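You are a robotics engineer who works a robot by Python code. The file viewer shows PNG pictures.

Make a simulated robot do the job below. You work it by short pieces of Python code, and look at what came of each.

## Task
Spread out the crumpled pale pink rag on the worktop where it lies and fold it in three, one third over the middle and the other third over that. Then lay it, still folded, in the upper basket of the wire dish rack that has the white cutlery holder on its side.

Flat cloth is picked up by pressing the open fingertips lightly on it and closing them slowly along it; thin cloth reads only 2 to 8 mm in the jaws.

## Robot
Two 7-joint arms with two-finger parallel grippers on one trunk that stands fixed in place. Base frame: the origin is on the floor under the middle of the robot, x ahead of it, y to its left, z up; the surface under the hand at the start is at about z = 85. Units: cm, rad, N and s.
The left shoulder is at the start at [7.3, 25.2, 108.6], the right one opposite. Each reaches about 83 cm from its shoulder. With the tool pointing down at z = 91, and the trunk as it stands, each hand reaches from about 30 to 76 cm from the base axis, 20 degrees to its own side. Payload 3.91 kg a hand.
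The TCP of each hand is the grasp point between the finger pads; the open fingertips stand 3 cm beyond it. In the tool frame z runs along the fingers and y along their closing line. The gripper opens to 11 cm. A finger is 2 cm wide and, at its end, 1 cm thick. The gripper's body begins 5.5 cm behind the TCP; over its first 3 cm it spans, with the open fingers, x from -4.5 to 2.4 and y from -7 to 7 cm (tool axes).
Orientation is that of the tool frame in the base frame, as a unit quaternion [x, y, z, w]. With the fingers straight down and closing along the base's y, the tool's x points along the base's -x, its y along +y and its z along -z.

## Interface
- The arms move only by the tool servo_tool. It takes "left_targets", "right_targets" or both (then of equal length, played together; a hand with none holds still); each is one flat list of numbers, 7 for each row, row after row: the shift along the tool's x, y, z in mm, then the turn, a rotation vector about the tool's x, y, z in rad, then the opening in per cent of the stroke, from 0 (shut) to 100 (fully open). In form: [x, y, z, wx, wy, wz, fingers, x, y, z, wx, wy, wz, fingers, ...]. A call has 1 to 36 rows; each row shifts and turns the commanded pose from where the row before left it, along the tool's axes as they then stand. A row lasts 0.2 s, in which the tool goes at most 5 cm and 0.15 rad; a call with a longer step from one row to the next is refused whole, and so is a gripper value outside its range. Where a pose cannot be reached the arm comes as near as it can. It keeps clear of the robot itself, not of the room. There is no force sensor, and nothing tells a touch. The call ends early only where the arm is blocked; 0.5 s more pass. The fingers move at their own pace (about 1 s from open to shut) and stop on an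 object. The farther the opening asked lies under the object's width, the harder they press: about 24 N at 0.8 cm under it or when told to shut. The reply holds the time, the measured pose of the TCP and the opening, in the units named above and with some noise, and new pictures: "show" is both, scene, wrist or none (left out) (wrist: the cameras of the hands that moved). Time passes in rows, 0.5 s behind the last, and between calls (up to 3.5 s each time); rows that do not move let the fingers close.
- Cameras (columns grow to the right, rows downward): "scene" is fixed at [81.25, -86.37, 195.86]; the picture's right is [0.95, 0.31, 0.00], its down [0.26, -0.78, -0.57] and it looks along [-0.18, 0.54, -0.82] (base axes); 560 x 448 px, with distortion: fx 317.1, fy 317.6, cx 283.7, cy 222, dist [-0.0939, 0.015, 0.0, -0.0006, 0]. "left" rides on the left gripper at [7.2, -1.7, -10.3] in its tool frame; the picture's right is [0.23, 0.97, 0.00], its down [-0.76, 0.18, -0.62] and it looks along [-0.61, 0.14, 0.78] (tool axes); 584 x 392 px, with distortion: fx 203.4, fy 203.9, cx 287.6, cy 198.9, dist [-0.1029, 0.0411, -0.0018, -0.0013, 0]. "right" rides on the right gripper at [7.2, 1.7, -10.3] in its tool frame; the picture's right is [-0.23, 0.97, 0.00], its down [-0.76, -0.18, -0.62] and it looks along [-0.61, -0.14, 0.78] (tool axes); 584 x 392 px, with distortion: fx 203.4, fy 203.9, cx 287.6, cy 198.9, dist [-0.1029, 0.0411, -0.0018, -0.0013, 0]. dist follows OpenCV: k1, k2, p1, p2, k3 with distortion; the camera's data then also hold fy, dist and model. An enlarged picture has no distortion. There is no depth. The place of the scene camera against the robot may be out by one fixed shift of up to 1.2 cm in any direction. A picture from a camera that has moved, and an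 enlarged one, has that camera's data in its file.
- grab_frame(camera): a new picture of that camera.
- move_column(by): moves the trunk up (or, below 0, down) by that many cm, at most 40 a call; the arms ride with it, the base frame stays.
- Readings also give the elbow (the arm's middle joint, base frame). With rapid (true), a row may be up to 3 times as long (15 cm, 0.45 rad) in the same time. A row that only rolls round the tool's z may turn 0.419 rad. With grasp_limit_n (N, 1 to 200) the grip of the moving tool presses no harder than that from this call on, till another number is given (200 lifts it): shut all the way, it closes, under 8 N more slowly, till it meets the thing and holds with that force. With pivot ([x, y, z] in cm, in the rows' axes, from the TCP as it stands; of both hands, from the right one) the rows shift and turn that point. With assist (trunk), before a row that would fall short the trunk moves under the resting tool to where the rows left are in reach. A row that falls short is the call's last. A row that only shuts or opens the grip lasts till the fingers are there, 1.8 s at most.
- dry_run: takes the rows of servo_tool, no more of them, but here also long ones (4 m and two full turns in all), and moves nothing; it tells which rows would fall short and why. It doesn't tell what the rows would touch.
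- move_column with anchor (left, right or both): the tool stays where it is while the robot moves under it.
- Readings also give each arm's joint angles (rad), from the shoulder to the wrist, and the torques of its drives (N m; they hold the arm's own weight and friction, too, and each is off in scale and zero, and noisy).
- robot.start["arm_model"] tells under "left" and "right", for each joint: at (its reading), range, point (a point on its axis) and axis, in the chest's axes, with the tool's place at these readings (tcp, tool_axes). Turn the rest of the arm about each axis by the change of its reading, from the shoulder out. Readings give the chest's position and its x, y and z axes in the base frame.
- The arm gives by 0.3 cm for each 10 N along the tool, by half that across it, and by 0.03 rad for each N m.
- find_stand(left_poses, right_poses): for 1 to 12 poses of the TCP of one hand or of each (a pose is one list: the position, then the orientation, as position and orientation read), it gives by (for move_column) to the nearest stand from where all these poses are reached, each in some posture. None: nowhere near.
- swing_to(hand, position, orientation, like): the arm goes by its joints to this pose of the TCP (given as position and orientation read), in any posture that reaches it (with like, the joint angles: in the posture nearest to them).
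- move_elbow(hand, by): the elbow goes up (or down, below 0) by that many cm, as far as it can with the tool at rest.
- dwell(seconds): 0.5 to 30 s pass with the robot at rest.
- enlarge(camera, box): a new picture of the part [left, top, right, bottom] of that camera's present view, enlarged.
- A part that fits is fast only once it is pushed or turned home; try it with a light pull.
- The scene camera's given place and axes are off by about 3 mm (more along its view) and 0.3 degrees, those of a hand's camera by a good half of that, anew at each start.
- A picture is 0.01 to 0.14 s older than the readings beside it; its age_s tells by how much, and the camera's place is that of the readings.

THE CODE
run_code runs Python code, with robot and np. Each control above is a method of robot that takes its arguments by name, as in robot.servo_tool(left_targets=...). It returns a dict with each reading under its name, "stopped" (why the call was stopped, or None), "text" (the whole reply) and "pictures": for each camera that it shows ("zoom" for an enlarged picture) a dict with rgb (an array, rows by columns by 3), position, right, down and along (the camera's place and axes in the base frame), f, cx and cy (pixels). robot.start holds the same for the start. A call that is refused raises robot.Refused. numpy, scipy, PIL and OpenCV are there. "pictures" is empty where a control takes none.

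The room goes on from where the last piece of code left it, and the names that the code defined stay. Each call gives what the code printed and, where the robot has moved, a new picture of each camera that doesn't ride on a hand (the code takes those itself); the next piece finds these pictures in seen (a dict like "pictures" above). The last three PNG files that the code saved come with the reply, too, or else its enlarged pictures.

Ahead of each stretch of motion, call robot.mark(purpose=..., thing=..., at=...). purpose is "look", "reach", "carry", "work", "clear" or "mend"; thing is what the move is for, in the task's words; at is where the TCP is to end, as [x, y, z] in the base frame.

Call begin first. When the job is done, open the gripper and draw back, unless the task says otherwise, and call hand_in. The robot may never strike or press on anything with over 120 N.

Request:
begin()

```text
The code runs in /workdir/runs/start0.
time: 0.0
left_position: [48.26, 12.89, 123.84]
left_orientation: [0.0, 1.0, 0.0, 0.0]
left_width: 11.02
left_joint angles: [2.779, 0.393, -1.525, 1.293, -1.016, 2.004, -2.1]
left_joint torques: [15.84, -0.82, 6.21, -3.2, -0.01, -0.17, -0.06]
left_elbow: [32.32, 35.14, 128.34]
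right_position: [41.16, -36.84, 125.39]
right_orientation: [0.0, 1.0, -0.001, 0.0]
right_width: 11.0
right_joint angles: [0.333, 2.363, 0.686, 1.518, -0.77, 1.892, -2.691]
right_joint torques: [10.39, 8.28, 5.67, -4.5, -0.01, 0.02, -0.06]
right_elbow: [14.76, -47.14, 132.59]
trunk travel left (down, up): [-35.0, 16.4]
chest position: [5.56, -0.04, 109.7]
chest axes: [[0.8595, -0.0002, -0.5112], [0.0002, 1.0, 0.0], [0.5112, -0.0001, 0.8595]]
at 0 s; pictures: scene
```

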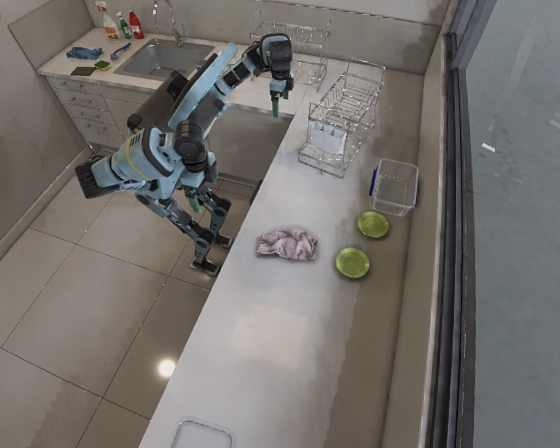

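```python
import numpy as np, cv2
from PIL import Image
print(robot.start.keys())
print(robot.start['text'] if 'text' in robot.start else '')
print(robot.start['arm_model'])
def save(p,name,scale=1):
    im=Image.fromarray(p['rgb'])
    if scale!=1: im=im.resize((int(im.width*scale),int(im.height*scale)),Image.LANCZOS)
    im.save(name)
r=robot.enlarge(camera='scene',box=[230,190,350,290]); z1=r['pictures']['zoom']; save(z1,'rag.png'); print(r['text'])
r=robot.enlarge(camera='scene',box=[270,45,420,185]); z2=r['pictures']['zoom']; save(z2,'rack.png'); print({k:v for k,v in z2.items() if k!='rgb'}, z2['rgb'].shape)
```

```text
dict_keys(['stopped', 'text', 'time', 'left_position', 'left_orientation', 'left_width', 'left_joint angles', 'left_joint torques', 'left_elbow', 'right_position', 'right_orientation', 'right_width', 'right_joint angles', 'right_joint torques', 'right_elbow', 'trunk travel left (down, up)', 'chest position', 'chest axes', 'pictures', 'arm_model'])
time: 0.0
left_position: [48.26, 12.89, 123.84]
left_orientation: [0.0, 1.0, 0.0, 0.0]
left_width: 11.02
left_joint angles: [2.779, 0.393, -1.525, 1.293, -1.016, 2.004, -2.1]
left_joint torques: [15.84, -0.82, 6.21, -3.2, -0.01, -0.17, -0.06]
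left_elbow: [32.32, 35.14, 128.34]
right_position: [41.16, -36.84, 125.39]
right_orientation: [0.0, 1.0, -0.001, 0.0]
right_width: 11.0
right_joint angles: [0.333, 2.363, 0.686, 1.518, -0.77, 1.892, -2.691]
right_joint torques: [10.39, 8.28, 5.67, -4.5, -0.01, 0.02, -0.06]
right_elbow: [14.76, -47.14, 132.59]
trunk travel left (down, up): [-35.0, 16.4]
chest position: [5.56, -0.04, 109.7]
chest axes: [[0.8595, -0.0002, -0.5112], [0.0002, 1.0, 0.0], [0.5112, -0.0001, 0.8595]]
{'left': {'at': [2.77874, 0.39218, -1.52594, 1.29399, -1.01543, 2.00329, -2.09998], 'range': [[-1.15192, 2.96706], [-0.40143, 2.56563], [-2.56563, 2.56563], [0.03491, 2.51327], [-2.86234, 2.86234], [-2.00713, 2.00713], [-3.00197, 3.00197]], 'point': [[2.0, 18.2, 0.0], [2.0, 25.2, 0.0], [5.27, 29.02, 8.63], [13.2, 35.15, 29.87], [15.83, 29.31, 37.9], [19.58, 12.94, 50.33], [22.4, 12.93, 45.6]], 'axis': [[0.0, -1.0, 0.0], [-0.9349, 0.0, 0.3549], [-0.328, -0.3822, -0.8639], [0.94, -0.0414, -0.3385], [-0.1797, 0.7836, -0.5947], [0.742, 0.5049, 0.4411], [-0.5111, 0.0002, 0.8595]], 'slides': [False, False, False, False, False, False, False], 'tcp': [29.3, 12.93, 34.0], 'tool_axes': [[-0.8595, 0.0, -0.5111], [0.0001, 1.0, -0.0002], [0.5111, -0.0002, -0.8595]]}, 'right': {'at': [0.33353, 2.36248, 0.68591, 1.51774, -0.76986, 1.89264, -2.69112], 'range': [[-1.15192, 2.96706], [-0.40143, 2.56563], [-2.56563, 2.56563], [0.03491, 2.51327], [-2.86234, 2.86234], [-2.00713, 2.00713], [-3.00197, 3.00197]], 'point': [[2.0, -18.2, 0.0], [2.0, -25.2, 0.0], [-0.33, -32.21, 6.71], [-4.0, -47.23, 24.4], [0.84, -45.35, 33.27], [12.8, -36.72, 48.07], [15.61, -36.72, 43.34]], 'axis': [[0.0, -1.0, 0.0], [-0.9449, 0.0, -0.3274], [-0.233, -0.7026, 0.6724], [-0.7764, 0.5507, 0.3064], [0.5724, 0.4128, 0.7085], [-0.374, 0.9003, -0.2224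], [0.5112, 0.0, -0.8595]], 'slides': [False, False, False, False, False, False, False], 'tcp': [22.51, -36.72, 31.74], 'tool_axes': [[-0.8595, 0.0003, -0.5112], [0.0003, 1.0, 0.0002], [0.5112, 0.0, -0.8595]]}}
4.43 times; it has an f, cx and cy of its own
{'position': array([ 81.25, -86.37, 195.86]), 'right': array([0.9503, 0.3114, 0.    ]), 'down': array([ 0.2561, -0.7816, -0.5687]), 'along': array([-0.1771,  0.5405, -0.8225]), 'f': 951.1, 'cx': 86.1, 'cy': 556.3, 'age_s': 0.026} (445, 560, 3)
at 0 s; pictures: rag.png, rack.png
```

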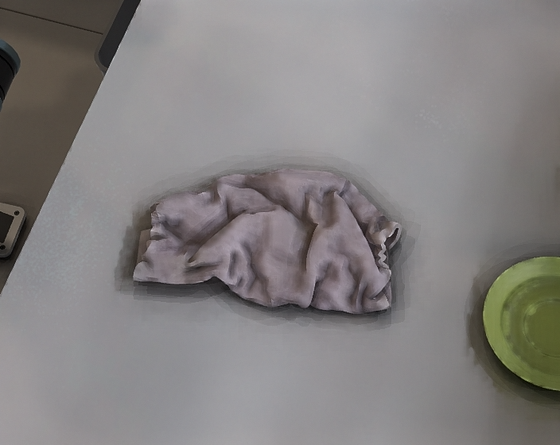

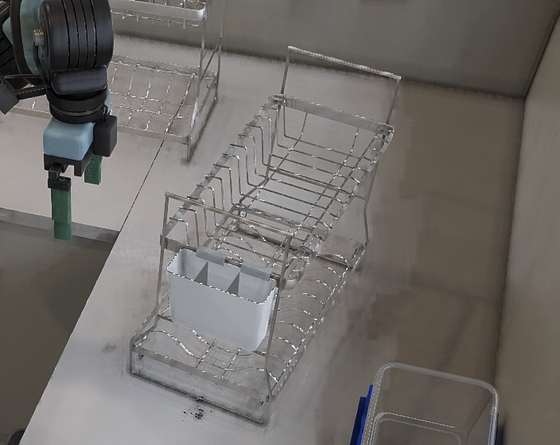

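```python
L=robot.grab_frame(camera='left'); R=robot.grab_frame(camera='right')
pl=L['pictures']['left']; pr=R['pictures']['right']
print({k:v for k,v in pl.items() if k!='rgb'});print({k:v for k,v in pr.items() if k!='rgb'})
save(pl,'l.png',1.6); save(pr,'r.png',1.6)
ps=robot.start['pictures']['scene']; print({k:v for k,v in ps.items() if k!='rgb'})
r=robot.enlarge(camera='scene',box=[250,215,326,275]); z1=r['pictures']['zoom']; save(z1,'rag.png',1.8)
```

```text
{'position': array([ 40.96,  11.22, 134.29]), 'right': array([-0.2283,  0.9736, -0.    ]), 'down': array([0.7614, 0.1786, 0.6232]), 'along': array([ 0.6068,  0.1424, -0.782 ]), 'f': 203.4, 'cx': 287.6, 'cy': 198.9, 'fy': 203.9, 'dist': array([-0.1029,  0.0411, -0.0018, -0.0013,  0.    ]), 'model': 'radial', 'age_s': 0.034}
{'position': array([ 34.01, -34.97, 135.72]), 'right': array([2.265e-01, 9.740e-01, 7.000e-04]), 'down': array([ 0.7625, -0.1778,  0.622 ]), 'along': array([ 0.6061, -0.1404, -0.7829]), 'f': 203.4, 'cx': 287.6, 'cy': 198.9, 'fy': 203.9, 'dist': array([-0.1029,  0.0411, -0.0018, -0.0013,  0.    ]), 'model': 'radial', 'age_s': 0.024}
{'position': array([ 81.25, -86.37, 195.86]), 'right': array([0.9503, 0.3114, 0.    ]), 'down': array([ 0.2561, -0.7816, -0.5687]), 'along': array([-0.1771,  0.5405, -0.8225]), 'f': 317.1, 'cx': 283.7, 'cy': 222.0, 'fy': 317.6, 'dist': array([-0.0939,  0.015 ,  0.    , -0.0006,  0.    ]), 'model': 'radial', 'age_s': 0.026}
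at 0 s; pictures: l.png, r.png, rag.png
```

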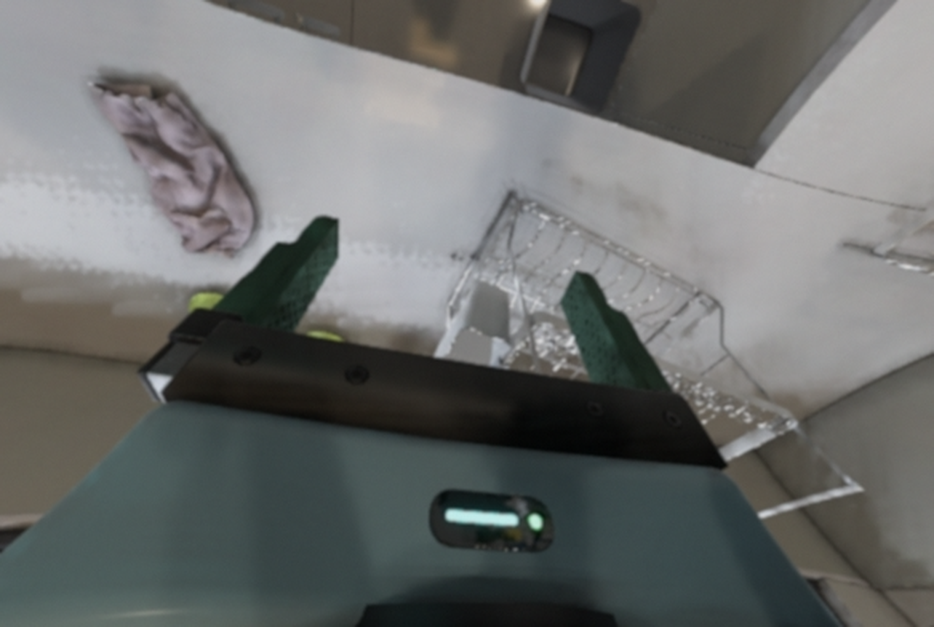

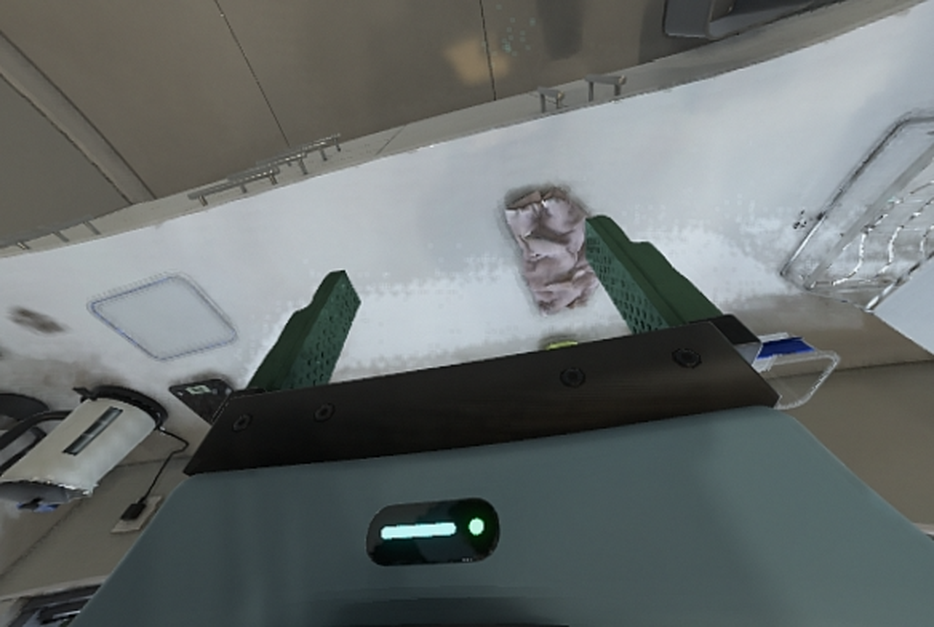

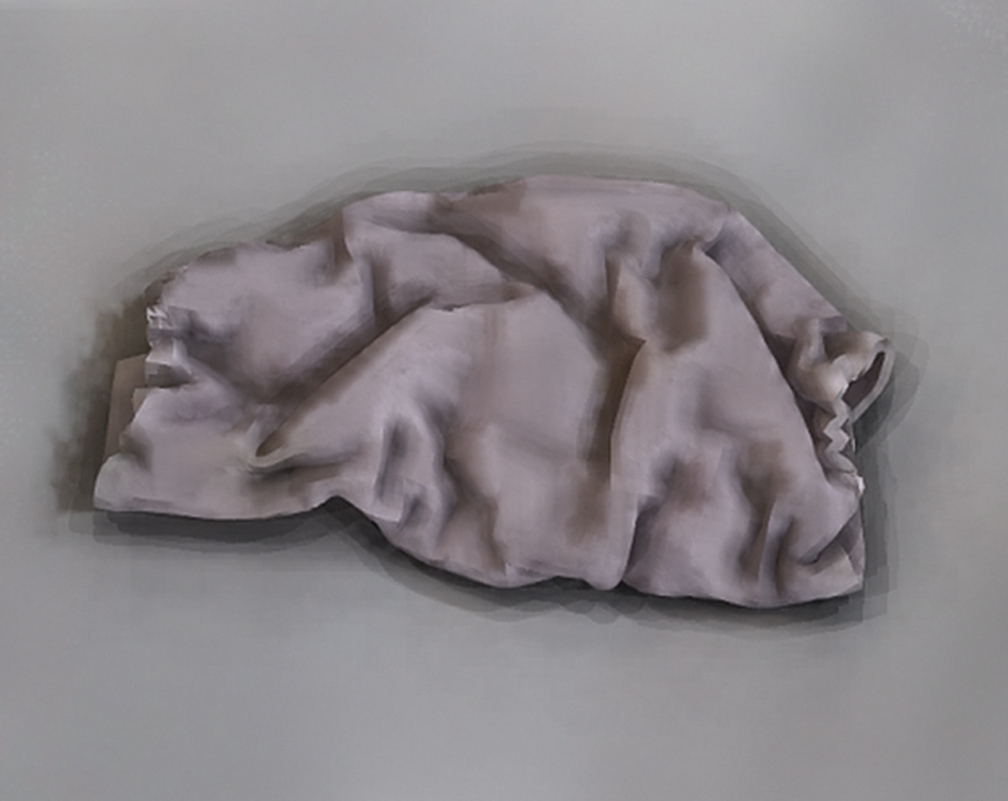

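```python
from scipy.spatial.transform import Rotation as Rot
def ray(p,u,v):
    if 'dist' in p and p['dist'] is not None:
        K=np.array([[p['f'],0,p['cx']],[0,p.get('fy',p['f']),p['cy']],[0,0,1.]])
        xy=cv2.undistortPointsIter(np.array([[[u,v]]],float),K,np.array(p['dist'],float),None,None,(3,100,1e-9))[0,0]
    else: xy=((u-p['cx'])/p['f'],(v-p['cy'])/p['f'])
    d=np.array(p['along'])+xy[0]*np.array(p['right'])+xy[1]*np.array(p['down'])
    return np.array(p['position'],float),d/np.linalg.norm(d)
def onz(p,u,v,z=85.):
    o,d=ray(p,u,v); return o+d*(z-o[2])/d[2]
def proj(p,X):
    X=np.atleast_2d(np.array(X,float))-np.array(p['position'])
    c=np.stack([X@np.array(p['right']),X@np.array(p['down']),X@np.array(p['along'])],1)
    x,y=c[:,0]/c[:,2],c[:,1]/c[:,2]
    if 'dist' in p and p['dist'] is not None:
        k1,k2,p1,p2,k3=p['dist']; r2=x*x+y*y; f=1+k1*r2+k2*r2**2+k3*r2**3
        x,y=x*f+2*p1*x*y+p2*(r2+2*x*x), y*f+p1*(r2+2*y*y)+2*p2*x*y
    return np.stack([p['f']*x+p['cx'],p.get('fy',p['f'])*y+p['cy']],1)
def tri(*obs):
    A=np.zeros((3,3));b=np.zeros(3);rs=[ray(*o) for o in obs]
    for o,d in rs:
        M=np.eye(3)-np.outer(d,d);A+=M;b+=M@o
    X=np.linalg.solve(A,b)
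    return X,[np.linalg.norm(np.cross(X-o,d)) for o,d in rs]
from PIL import ImageDraw
def ortho(p,x0,x1,y0,y1,z=85.,s=20,grid=5,name=None):
    # top view: x to the right, y up
    xs=np.arange(x0,x1,1/s); ys=np.arange(y1,y0,-1/s)
    XX,YY=np.meshgrid(xs,ys); P=np.stack([XX.ravel(),YY.ravel(),np.full(XX.size,z)],1)
    uv=proj(p,P).astype(np.float32)
    im=cv2.remap(p['rgb'],uv[:,0].reshape(XX.shape),uv[:,1].reshape(XX.shape),cv2.INTER_CUBIC)
    im=Image.fromarray(im); d=ImageDraw.Draw(im,'RGBA')
    if grid:
        for x in np.arange(np.ceil(x0/grid)*grid,x1,grid):
            d.line([((x-x0)*s,0),((x-x0)*s,im.height)],fill=(0,255,255,60)); d.text(((x-x0)*s+2,2),'%g'%x,fill=(255,255,0,255))
        for y in np.arange(np.ceil(y0/grid)*grid,y1,grid):
            d.line([(0,(y1-y)*s),(im.width,(y1-y)*s)],fill=(0,255,255,60)); d.text((2,(y1-y)*s+2),'%g'%y,fill=(255,255,0,255))
    if name: im.save(name)
    return im
zl=robot.enlarge(camera='left',box=[40,30,180,170])['pictures']['zoom']
zr=robot.enlarge(camera='right',box=[295,105,395,205])['pictures']['zoom']
save(zl,'zl.png',1.6);save(zr,'zr.png',1.6)
print(onz(z1,100/1.8,505/1.8),onz(z1,860/1.8,590/1.8))
ortho(z1,30,70,-45,-10,z=86,s=25,name='o.png')
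```

```text
[ 52.12966733 -31.01288701  85.        ] [ 74.63083667 -26.66873223  85.        ]
at 0 s; pictures: zl.png, zr.png, o.png
```

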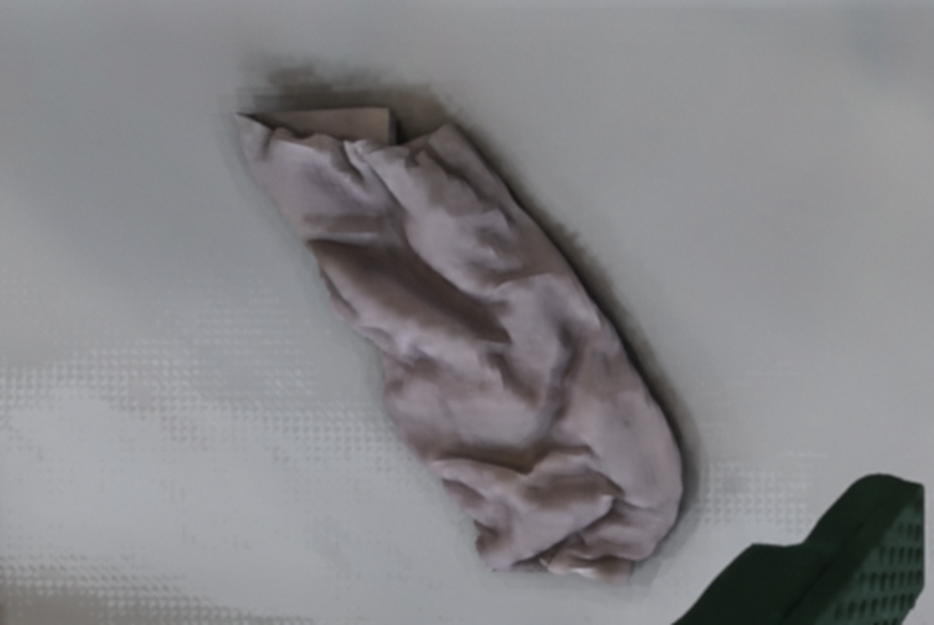

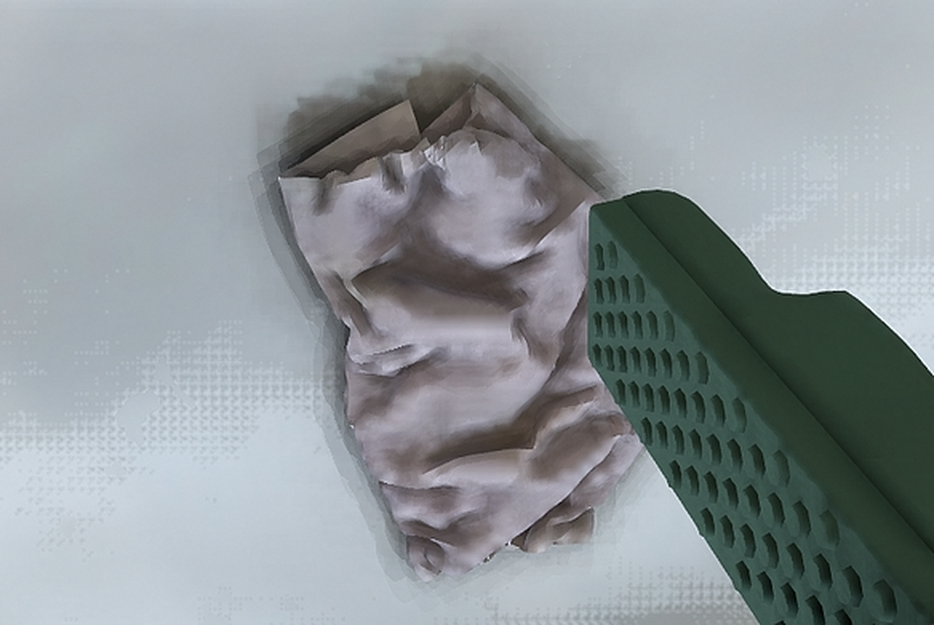

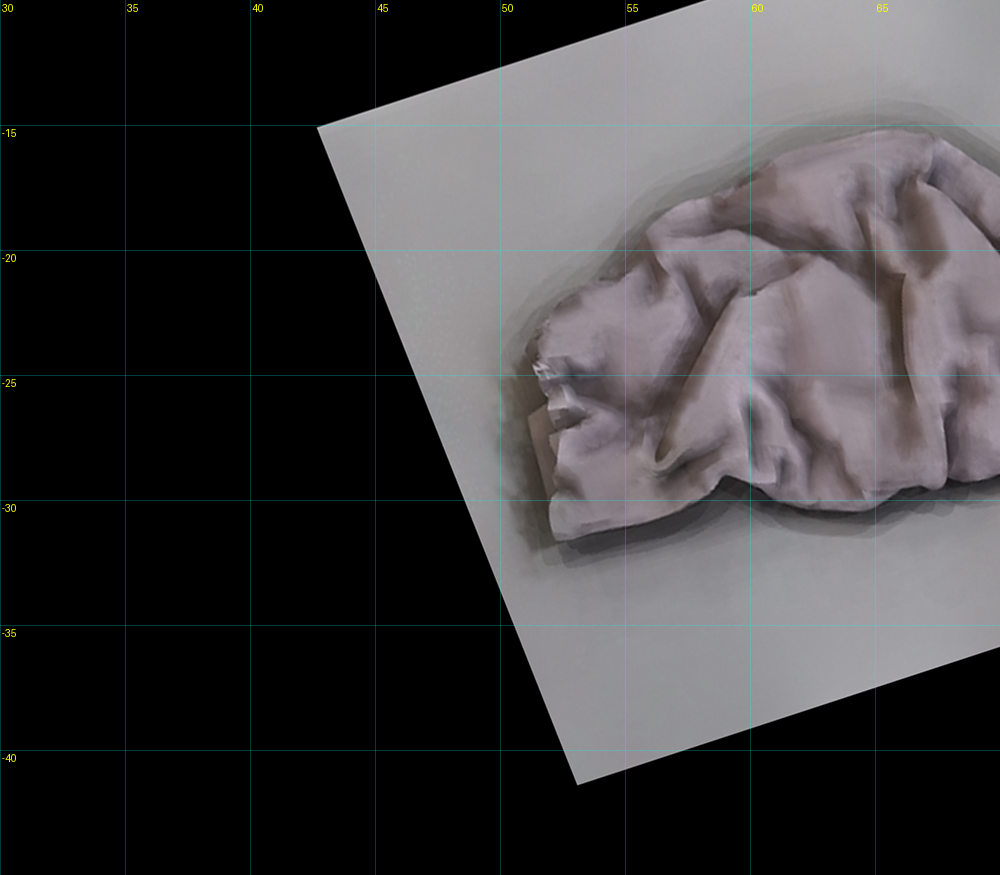

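```python
zr2=robot.enlarge(camera='right',box=[308,108,378,154])['pictures']['zoom']
zl2=robot.enlarge(camera='left',box=[50,38,130,92])['pictures']['zoom']
save(zr2,'zr2.png',1.8);save(zl2,'zl2.png',1.8)
a=ortho(z1,44,80,-36,-10,z=86,s=16);b=ortho(zl,44,80,-36,-10,z=86,s=16);c=ortho(zr,44,80,-36,-10,z=86,s=16)
im=Image.new('RGB',(a.width*2,a.height*2)); im.paste(a,(0,0));im.paste(b,(a.width,0));im.paste(c,(0,a.height)); im.save('o.png')
for nm,o in dict(tipA=[(zl,237/1.6,114/1.6),(zr,279/1.6,178/1.6),(z1,97/1.8,506/1.8)],under=[(zl,388/1.6,107/1.6),(zr,409/1.6,99/1.6),(z1,117/1.8,358/1.8)],B=[(zl,452/1.6,123/1.6),(zr,478/1.6,82/1.6)]).items():
    print(nm,tri(*o),tri(*o[:2]))
```

```text
tipA (array([ 52.71129132, -32.14298721,  87.09786838]), [np.float64(0.0867769201723875), np.float64(0.10816820618532008), np.float64(0.09991602530669044)]) (array([ 52.80766619, -32.20036878,  86.93435136]), [np.float64(0.04875109265897426), np.float64(0.04875109265895339)])
under (array([ 51.18043107, -26.55691975,  85.8494646 ]), [np.float64(0.13445817412622374), np.float64(0.19617839567735232), np.float64(0.1580189812009503)]) (array([ 51.32477968, -26.64554933,  85.55874379]), [np.float64(0.08693874488574381), np.float64(0.08693874488573484)])
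B (array([ 51.28483885, -23.96175494,  85.60676551]), [np.float64(0.07215712564776429), np.float64(0.07215712564775005)]) (array([ 51.28483885, -23.96175494,  85.60676551]), [np.float64(0.07215712564776429), np.float64(0.07215712564775005)])
at 0 s; pictures: zr2.png, zl2.png, o.png
```

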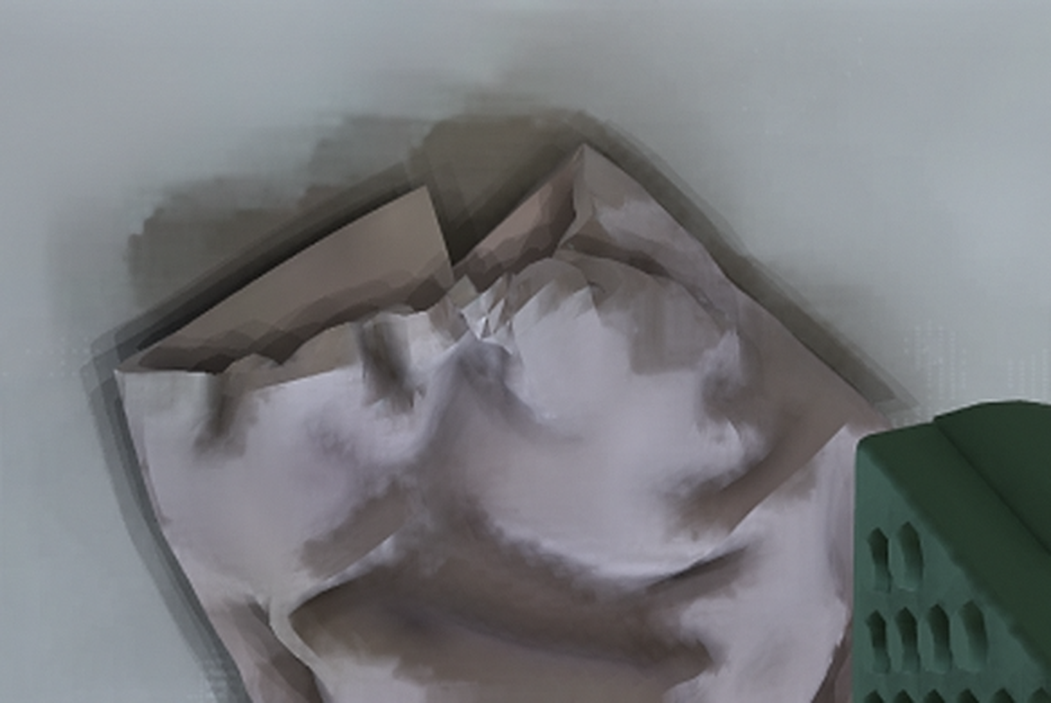

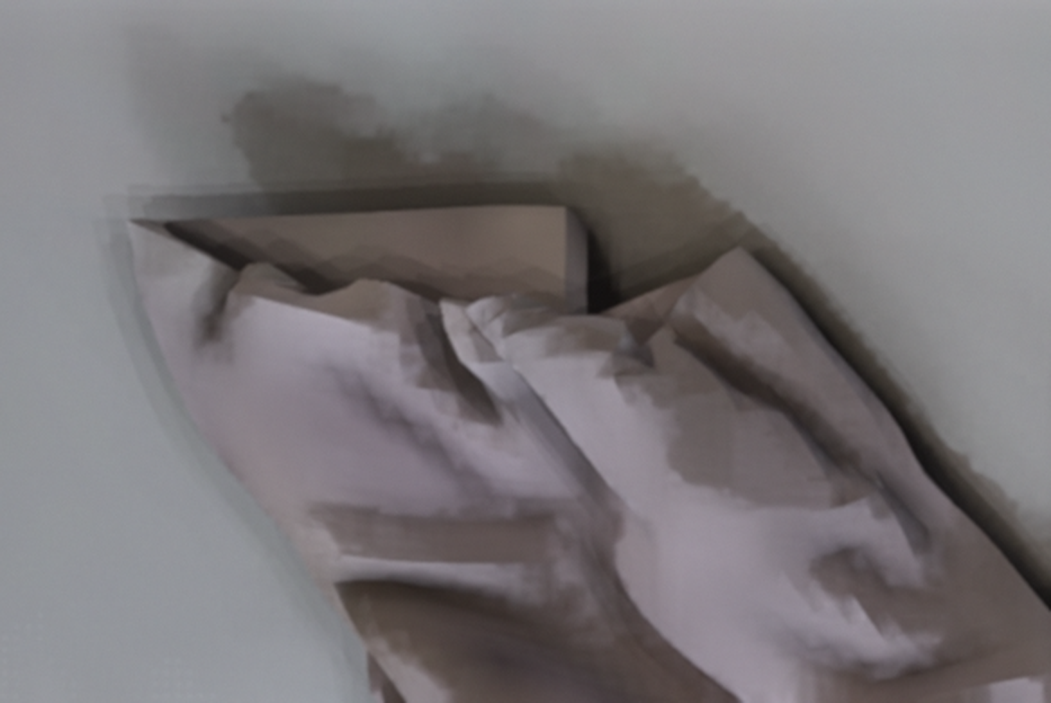

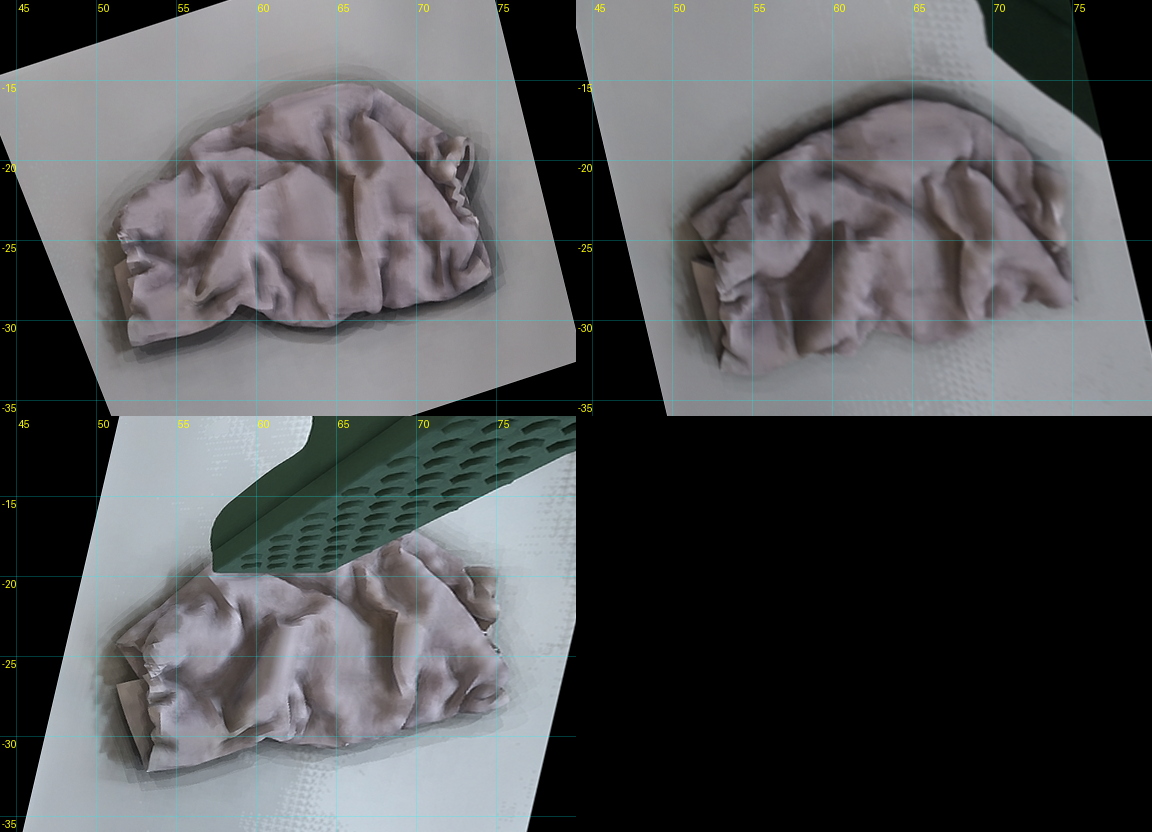

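```python
zk=robot.enlarge(camera='scene',box=[290,52,395,182])['pictures']['zoom']
zkl=robot.enlarge(camera='left',box=[265,105,545,335])['pictures']['zoom']
save(zk,'zk.png',2.2);save(zkl,'zkl.png',2.2)
ortho(ps,20,110,-70,80,z=85,s=7,grid=10,name='o.png')
```

```text
at 0 s; pictures: zk.png, zkl.png, o.png
```

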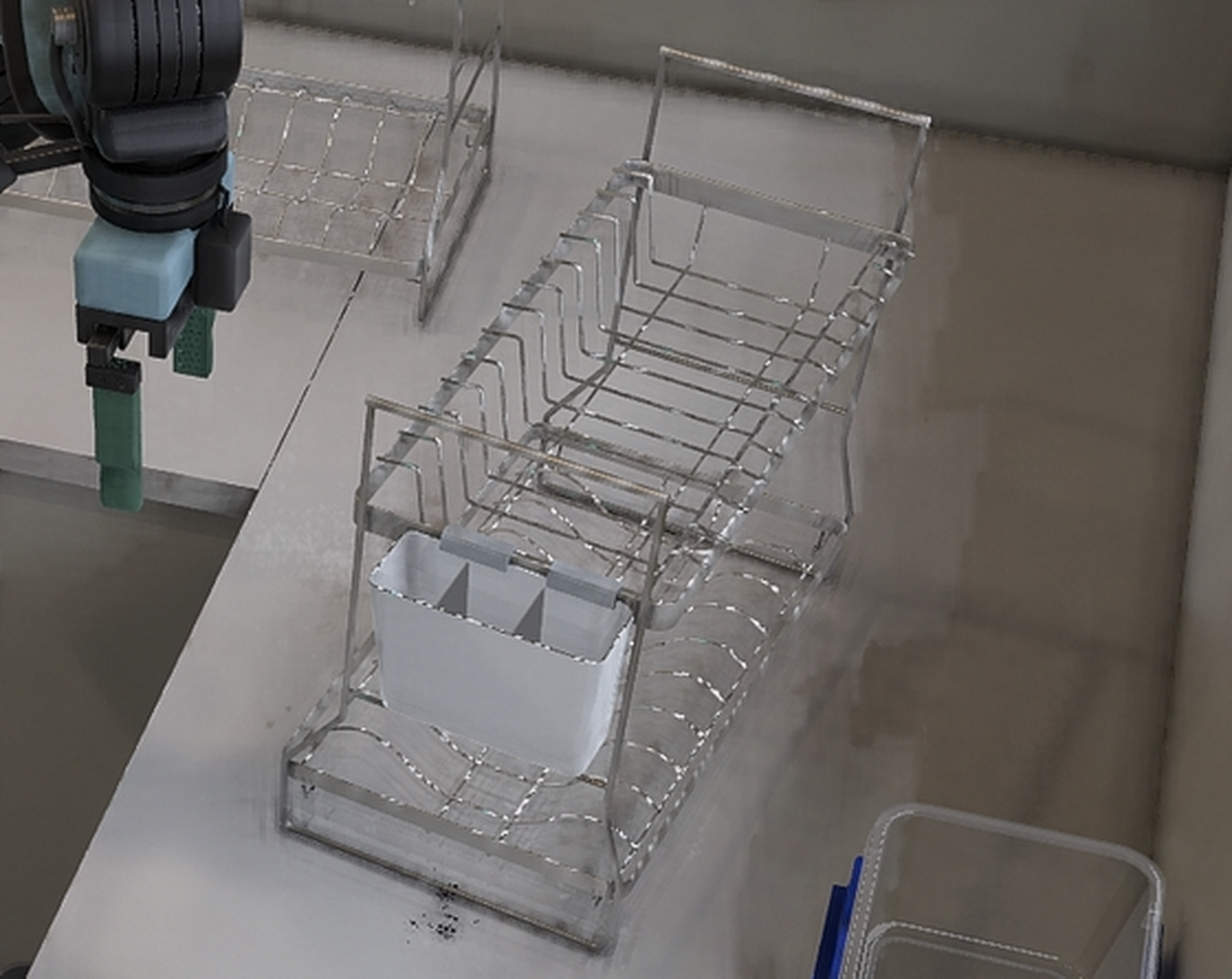

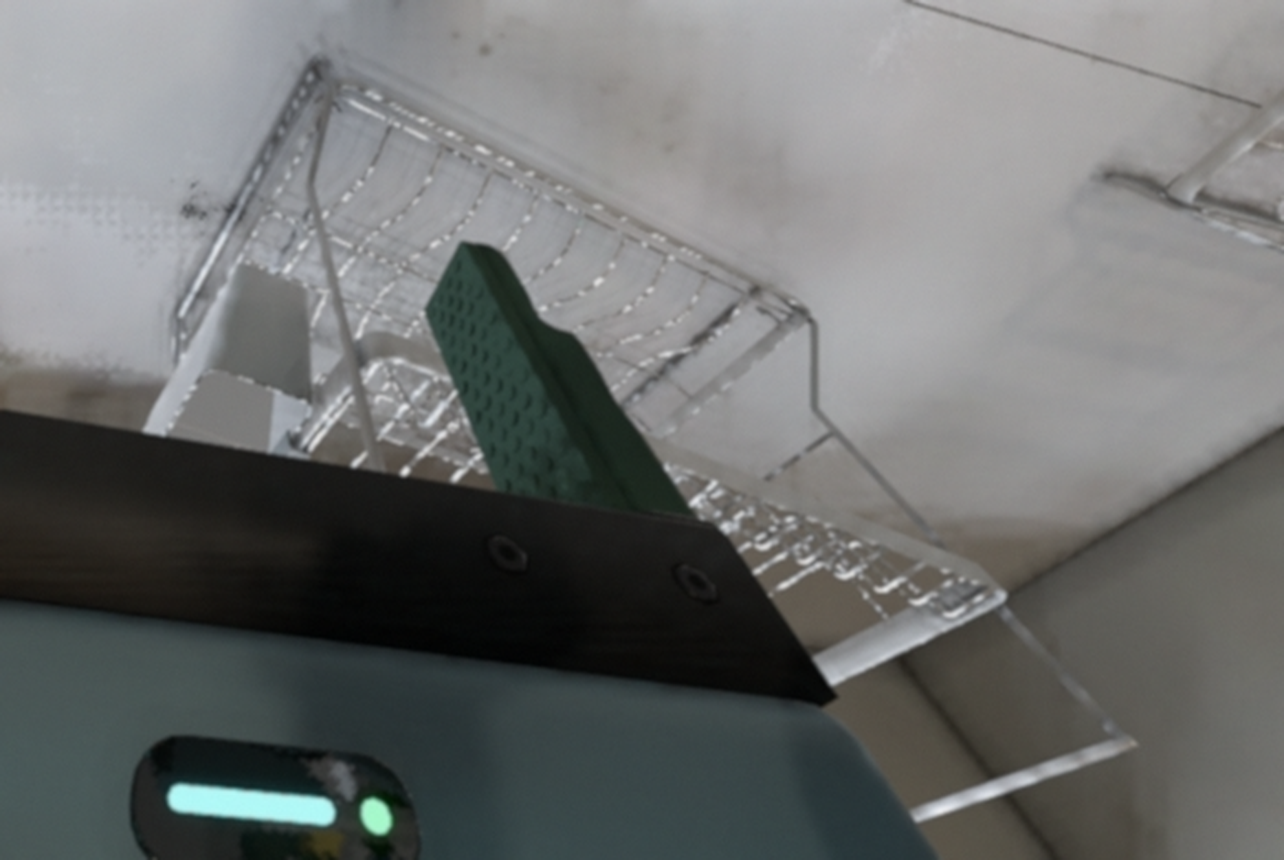

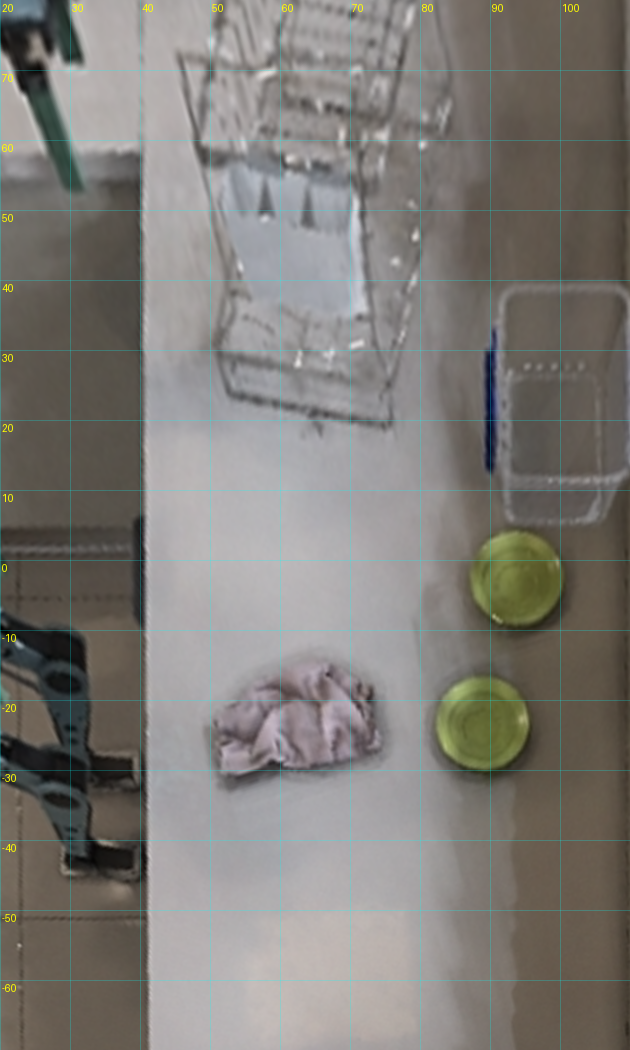

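```python
k=2.2
def T(a,b): 
    X,e=tri((zk,a[0]/k,a[1]/k),(zkl,b[0]/k,b[1]/k)); return np.round(X,1),np.round(e,2)
print('foot near',T((285,828),(316,66)))
print('foot near2',T((603,948),(178,330)))
print('far handle top',T((665,50),(1132,742)))
print('far rim corner',T((630,167),(1003,597)))
print('kink far',T((610,365),(815,408)))
print('kink near',T((344,712),(311,185)))
print('near rim corner',T((360,505),(368,350)))
print('holder corner',T((372,580),(207,372)))
print('seam',T((360,272),(1258,104)))
print('speck',T((445,925),(193,207)))
print('speck2',T((270,723),(485,48)))
for z in (118,120,122):
  print(z,[np.round(onz(zk,u/k,v/k,z),1) for u,v in [(370,401),(667,498),(665,50),(928,121)]])
D=[0,1,0,0]
def q_tilt(pitch=0,yaw=0,spin=0):
    # fingers lean by pitch toward azimuth yaw; spin about tool z
    Rm=Rot.from_euler('z',yaw)*Rot.from_euler('y',-pitch)*Rot.from_quat(D)*Rot.from_euler('z',spin)
    return Rm
print(q_tilt(0.5).as_matrix())
for h,P in [('left',[55,-10,88]),('left',[70,0,88]),('left',[70,-10,88]),('right',[72,-25,88]),('right',[65,35,112]),('left',[68,55,112])]:
    for pt in (0,0.5,0.9):
        sh=np.array([7.3,25.2*(1 if h=='left' else -1)]); yaw=np.arctan2(P[1]-sh[1],P[0]-sh[0])
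        r=robot.find_stand(**{h+'_poses':[list(P)+list(q_tilt(pt,yaw).as_quat())]})
        print(h,P,pt,r['text'][:150])
```

```text
foot near (array([53.5, 21.8, 86.8]), array([0.1, 0.1]))
foot near2 (array([76.2, 17.5, 87.1]), array([0.13, 0.13]))
far handle top (array([ 65.4,  62.3, 120. ]), array([0.69, 0.69]))
far rim corner (array([ 64.5,  60.9, 113. ]), array([0.5, 0.5]))
kink far (array([65.2, 61.7, 97.9]), array([0.67, 0.67]))
kink near (array([56.8, 21.2, 98.1]), array([0.19, 0.19]))
near rim corner (array([ 56.6,  21.7, 112.9]), array([0.38, 0.38]))
holder corner (array([ 59.1,  15.8, 112.8]), array([0.24, 0.24]))
seam (array([41.7, 81.7, 88.8]), array([0.65, 0.65]))
speck (array([65.7, 16.5, 86.4]), array([0.26, 0.26]))
speck2 (array([49.8, 31.6, 86.8]), array([0.4, 0.4]))
118 [array([ 56.3,  24.7, 118. ]), array([ 74. ,  21.3, 118. ]), array([ 64.7,  67.7, 118. ]), array([ 82.3,  64.2, 118. ])]
120 [array([ 57. ,  21.8, 120. ]), array([ 74.1,  18.5, 120. ]), array([ 65.1,  63.7, 120. ]), array([ 82.3,  60.4, 120. ])]
122 [array([ 57.6,  19. , 122. ]), array([ 74.3,  15.8, 122. ]), array([ 65.5,  59.7, 122. ]), array([ 82.3,  56.5, 122. ])]
[[-0.87758256  0.          0.47942554]
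 [ 0.          1.          0.        ]
 [-0.47942554  0.         -0.87758256]]
left [55, -10, 88] 0 by: -10.0
left [55, -10, 88] 0.5 by: 0.0
left [55, -10, 88] 0.9 by: 0.0
left [70, 0, 88] 0 by: None
left [70, 0, 88] 0.5 by: -10.0
left [70, 0, 88] 0.9 by: -10.0
left [70, -10, 88] 0 by: None
left [70, -10, 88] 0.5 by: None
left [70, -10, 88] 0.9 by: -20.0
right [72, -25, 88] 0 by: None
right [72, -25, 88] 0.5 by: -10.0
right [72, -25, 88] 0.9 by: 0.0
right [65, 35, 112] 0 by: None
right [65, 35, 112] 0.5 by: None
right [65, 35, 112] 0.9 by: None
left [68, 55, 112] 0 by: None
left [68, 55, 112] 0.5 by: None
left [68, 55, 112] 0.9 by: 0.0
at 0 s; pictures: scene
```

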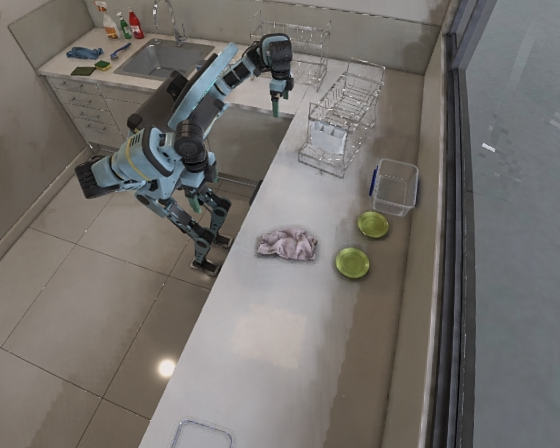

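```python
from scipy.spatial.transform import Slerp
from scipy.interpolate import CubicSpline, PchipInterpolator
from scipy.optimize import least_squares
state=dict(robot.start)
cmd={h:[np.array(state[h+'_position'],float),Rot.from_quat(state[h+'_orientation']),100.] for h in ('left','right')}
AM=robot.start['arm_model']
def chest(st=None):
    st=st or state
    return np.array(st['chest position'],float),np.array(st['chest axes'],float).T
def fk(h,q,ch=None):
    m=AM[h]; c,Rc=ch or chest()
    Rm=np.eye(3); t=np.zeros(3); pts=[]
    for i in range(7):
        p=np.array(m['point'][i]); a=np.array(m['axis'][i]); a=a/np.linalg.norm(a)
        pts.append(c+Rc@(Rm@p+t))
        Ri=Rot.from_rotvec(a*(q[i]-m['at'][i])).as_matrix()
        t=Rm@(p-Ri@p)+t; Rm=Rm@Ri
    return c+Rc@(Rm@np.array(m['tcp'])+t), Rc@Rm@np.array(m['tool_axes']).T, np.array(pts)
for h in ('left','right'):
    p,Rm,pts=fk(h,state[h+'_joint angles']); print(h,p.round(2),Rm.round(3),pts.round(1))
def tips(h,st=None):
    st=st or state
    p=np.array(st[h+'_position']);Rm=Rot.from_quat(st[h+'_orientation']);w=st[h+'_width']/2
    return np.array([p+Rm.apply([sx,sy*(w+t),3]) for sy in(-1,1) for t in (0,1) for sx in (-1,1)])
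def overlay(p,P,name,sc=2,col=(255,0,0),r=2):
    im=Image.fromarray(p['rgb']); im=im.resize((int(im.width*sc),int(im.height*sc)),Image.LANCZOS); d=ImageDraw.Draw(im)
    for u,v in (proj(p,P)+0.5)*sc-0.5: d.ellipse([u-r,v-r,u+r,v+r],fill=col)
    im.save(name); return im
za=robot.enlarge(camera='scene',box=[255,75,315,123])['pictures']['zoom']
zb=robot.enlarge(camera='scene',box=[165,175,225,223])['pictures']['zoom']
overlay(za,tips('left'),'a.png',1.6);overlay(zb,tips('right'),'b.png',1.6)
overlay(pr,tips('right'),'c.png',1.6)
```

```text
left [ 48.14  12.93 124.  ] [[-1.    -0.001  0.001]
 [-0.001  1.    -0.001]
 [-0.001 -0.001 -1.   ]] [[  7.3  18.2 108.7]
 [  7.3  25.2 108.7]
 [ 14.5  29.  114.4]
 [ 32.2  35.1 128.6]
 [ 38.5  29.3 134.2]
 [ 48.1  13.  143. ]
 [ 48.1  12.9 137.5]]
right [ 41.14 -36.75 125.46] [[-1.  0.  0.]
 [ 0.  1. -0.]
 [-0. -0. -1.]] [[  7.3 -18.2 108.7]
 [  7.3 -25.2 108.7]
 [  8.7 -32.2 115.6]
 [ 14.6 -47.3 132.7]
 [ 23.3 -45.4 137.9]
 [ 41.1 -36.7 144.5]
 [ 41.1 -36.7 139. ]]
at 0 s; pictures: a.png, b.png, c.png
```

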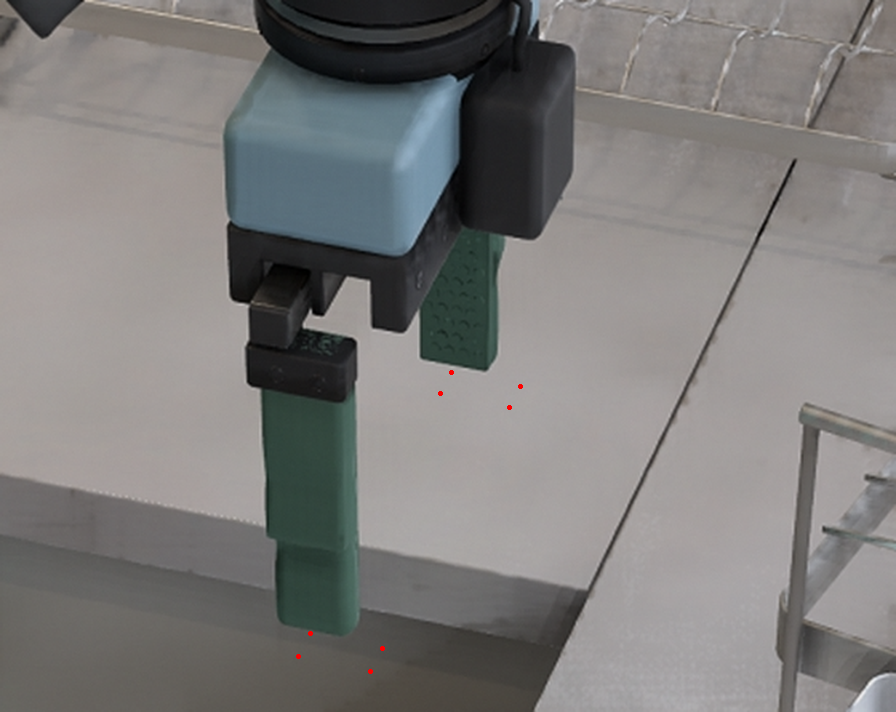

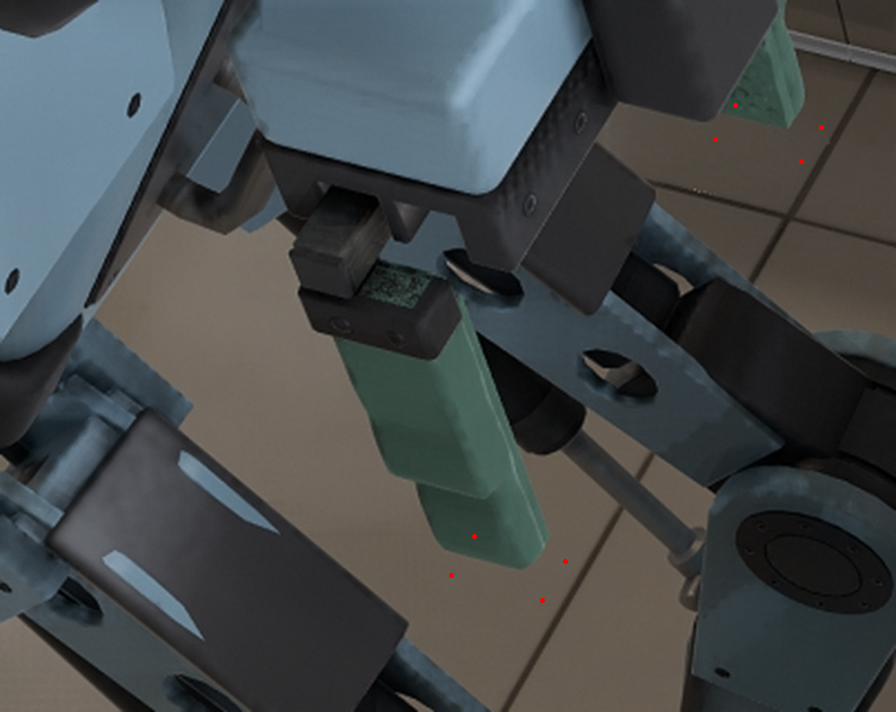

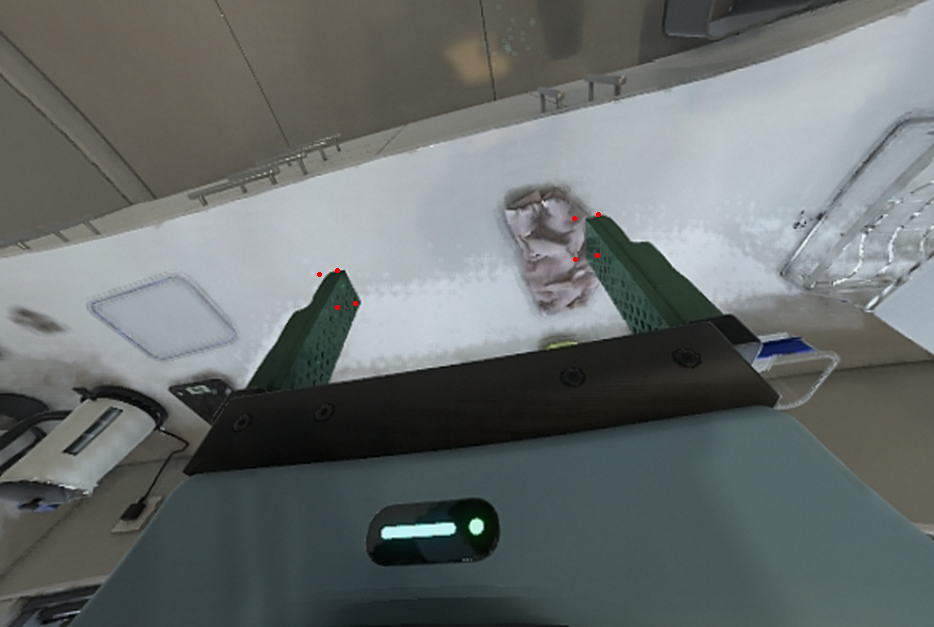

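```python
def toolpt(h,v,ch=None):
    p,Rm,_=fk(h,state[h+'_joint angles']); p=(p+np.array(state[h+'_position']))/2
    return p+Rm@np.array(v,float)
obs=[(za,toolpt('left',[1,5.55,3]),(421,358)),(za,toolpt('left',[-1,5.55,3]),(487,370)),(za,toolpt('left',[1,-6.4,3]),(279,623)),(za,toolpt('left',[-1,-6.4,3]),(352,636)),
     (zb,toolpt('right',[1,-6.4,3]),(437,546)),(zb,toolpt('right',[-1,-6.4,3]),(527,571)),(zb,toolpt('right',[-1,5.55,3]),(788,127))]
obs=[(p,X,np.array(uv)/1.6) for p,X,uv in obs]
def res(s):
    out=[]
    for p,X,uv in obs:
        q=dict(p);q['position']=np.array(p['position'])+s[:3]; o,d=ray(q,*uv); d=Rot.from_rotvec(s[3:]).apply(d)
        out+=list(np.cross(X-o,d)/0.12)
    for X,uv in [(np.array([52.81,-32.2,86.93]),(97/1.8,506/1.8)),(np.array([51.32,-26.65,85.56]),(117/1.8,358/1.8))]:
        q=dict(z1);q['position']=np.array(z1['position'])+s[:3]; o,d=ray(q,*uv); d=Rot.from_rotvec(s[3:]).apply(d)
        out+=list(np.cross(X-o,d)/0.35)
    return np.array(out+list(s[:3]/0.7)+list(s[3:]/0.004))
sol=least_squares(res,np.zeros(6)); print(sol.x,np.round(sol.fun,1))
SC=sol.x.copy()
def fix(p):
    q=dict(p)
    if np.linalg.norm(np.array(p['position'])-[81.25,-86.37,195.86])<0.05:
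        q['position']=np.array(p['position'])+SC[:3]
        for k_ in('right','down','along'): q[k_]=Rot.from_rotvec(SC[3:]).apply(np.array(p[k_]))
    return q
zk=fix(zk)
for nm,a,b in [('speck',(445,925),(193,207)),('speck2',(270,723),(485,48)),('foot',(285,828),(316,66)),('handle',(665,50),(1132,742)),('rim',(630,167),(1003,597)),('rimn',(360,505),(368,350))]: print(nm,T(a,b))
for nm,o in dict(tipA=[(zl,237/1.6,114/1.6),(zr,279/1.6,178/1.6),(fix(z1),97/1.8,506/1.8)],under=[(zl,388/1.6,107/1.6),(zr,409/1.6,99/1.6),(fix(z1),117/1.8,358/1.8)]).items(): print(nm,tri(*o))

def upd(r):
    global state
    for k_,v in r.items():
        if k_ not in('pictures','text'): state[k_]=v
    return r
def prof(n,e0=0.3,e1=0.3):
    t=np.linspace(0,1,2001); v=np.ones_like(t)
    if e0>0: v=np.minimum(v,np.sin(np.clip(t/e0,0,1)*np.pi/2))
    if e1>0: v=np.minimum(v,np.sin(np.clip((1-t)/e1,0,1)*np.pi/2))
    s=np.cumsum(v); s=(s-s[0])/(s[-1]-s[0]); return np.interp(np.arange(1,n+1)/n,t,s)
def path(h,wps,n=None,v=3.0,w=0.11,start=None,e0=0.25,e1=0.3):
    # wps: (pos, Rot or None, opening or None); a smooth path through them, as a list of poses
    p0,R0,g0=start or cmd[h]
    P=[np.array(p0,float)];Rs=[R0];G=[g0]
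    for p,R_,g in wps:
        P.append(P[-1] if p is None else np.array(p,float));Rs.append(Rs[-1] if R_ is None else R_);G.append(G[-1] if g is None else g)
    d=[max(np.linalg.norm(P[i+1]-P[i])/v,(Rs[i].inv()*Rs[i+1]).magnitude()/w,1e-3) for i in range(len(P)-1)]
    s=np.r_[0,np.cumsum(d)]
    if n is None: n=max(2,int(np.ceil(s[-1]*1.25)))
    u=np.clip(prof(n,e0,e1)*s[-1],0,s[-1])
    pp=PchipInterpolator(s,np.array(P))(u); rr=Slerp(s,Rot.concatenate(Rs))(u); gg=np.interp(u,s,G)
    return [(pp[i],rr[i],float(gg[i])) for i in range(n)]
def rows_of(h,poses):
    p,R_,g=cmd[h]; out=[]
    for p2,R2,g2 in poses:
        out+=list(R_.inv().apply(p2-p)*10)+list((R_.inv()*R2).as_rotvec())+[float(np.clip(g2,0,100))]; p,R_=p2,R2
    return [float(x) for x in out]
def dry(**hp):
    r=robot.dry_run(**{h+'_targets':rows_of(h,ps_) for h,ps_ in hp.items()}); print('dry:',r['text'][:600]); return r
def brief(hs=('left','right')):
    for h in hs:
        e=np.array(state[h+'_position'])-cmd[h][0]; er=(cmd[h][1].inv()*Rot.from_quat(state[h+'_orientation'])).as_rotvec()
        print(h,state[h+'_position'],'err',e.round(2),er.round(3),'w',state[h+'_width'],'q',state[h+'_joint angles'],'tq',state[h+'_joint torques'],'elb',state[h+'_elbow'])
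    print('t',state['time'],'chest',state['chest position'])
def go(kw={},**hp):
    n=max(len(x) for x in hp.values())
    hp={h:list(x)+[x[-1]]*(n-len(x)) for h,x in hp.items()}
    r=upd(robot.servo_tool(**{h+'_targets':rows_of(h,x) for h,x in hp.items()},**kw))
    for h,x in hp.items(): cmd[h]=list(x[-1])
    if r['stopped']:
        print('STOPPED',r['stopped'],r['text'][:500])
        for h in hp: cmd[h][0]=np.array(state[h+'_position'],float); cmd[h][1]=Rot.from_quat(state[h+'_orientation'])
    brief(hp.keys()); return r
Rg=q_tilt(0.65,0.22)
tipg=np.array([52.0,-28.5,85.6]); tcp=tipg-Rg.apply([1,0,3]); pre=tcp-Rg.apply([0,0,7])
print(tcp,pre)
pa=path('right',[(pre,Rg,40)],v=4); print(len(pa)); dry(right=pa+path('right',[(tcp,Rg,40)],start=pa[-1]))
```

```text
[ 5.70645802e-02 -7.06124254e-02 -5.56508727e-01 -2.16354813e-03
  2.50228477e-04 -4.81694802e-03] [ 0.3  0.  -0.1  0.4  0.5  0.5 -0.5 -0.   0.2 -0.1  0.1  0.1 -0.1 -0.3
 -0.1 -0.2  0.   0.1  0.7 -0.1 -0.5 -0.8 -0.5 -0.1 -0.5 -0.3 -0.   0.1
 -0.1 -0.8 -0.5  0.1 -1.2]
speck (array([66.2, 16.6, 85.3]), array([0.22, 0.22]))
speck2 (array([50.1, 32.3, 85.1]), array([0.38, 0.38]))
foot (array([53.9, 22.1, 85.4]), array([0.06, 0.06]))
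handle (array([ 66. ,  62.8, 119.3]), array([0.16, 0.16]))
rim (array([ 65.1,  61.7, 112.2]), array([0.02, 0.02]))
rimn (array([ 57.2,  22. , 111.9]), array([0.23, 0.23]))
tipA (array([ 52.90342072, -32.32065215,  86.69299729]), [np.float64(0.10994012516834911), np.float64(0.13548284646785957), np.float64(0.10213702133882305)])
under (array([ 51.37317819, -26.70848042,  85.41312262]), [np.float64(0.10651045735827035), np.float64(0.11503049239491511), np.float64(0.06662950743778366)])
[ 51.00509654 -28.72247974  88.5934378 ] [ 46.87089745 -29.64696694  94.16602439]
11
dry: every row is in reach
at 0 s; pictures: scene
```

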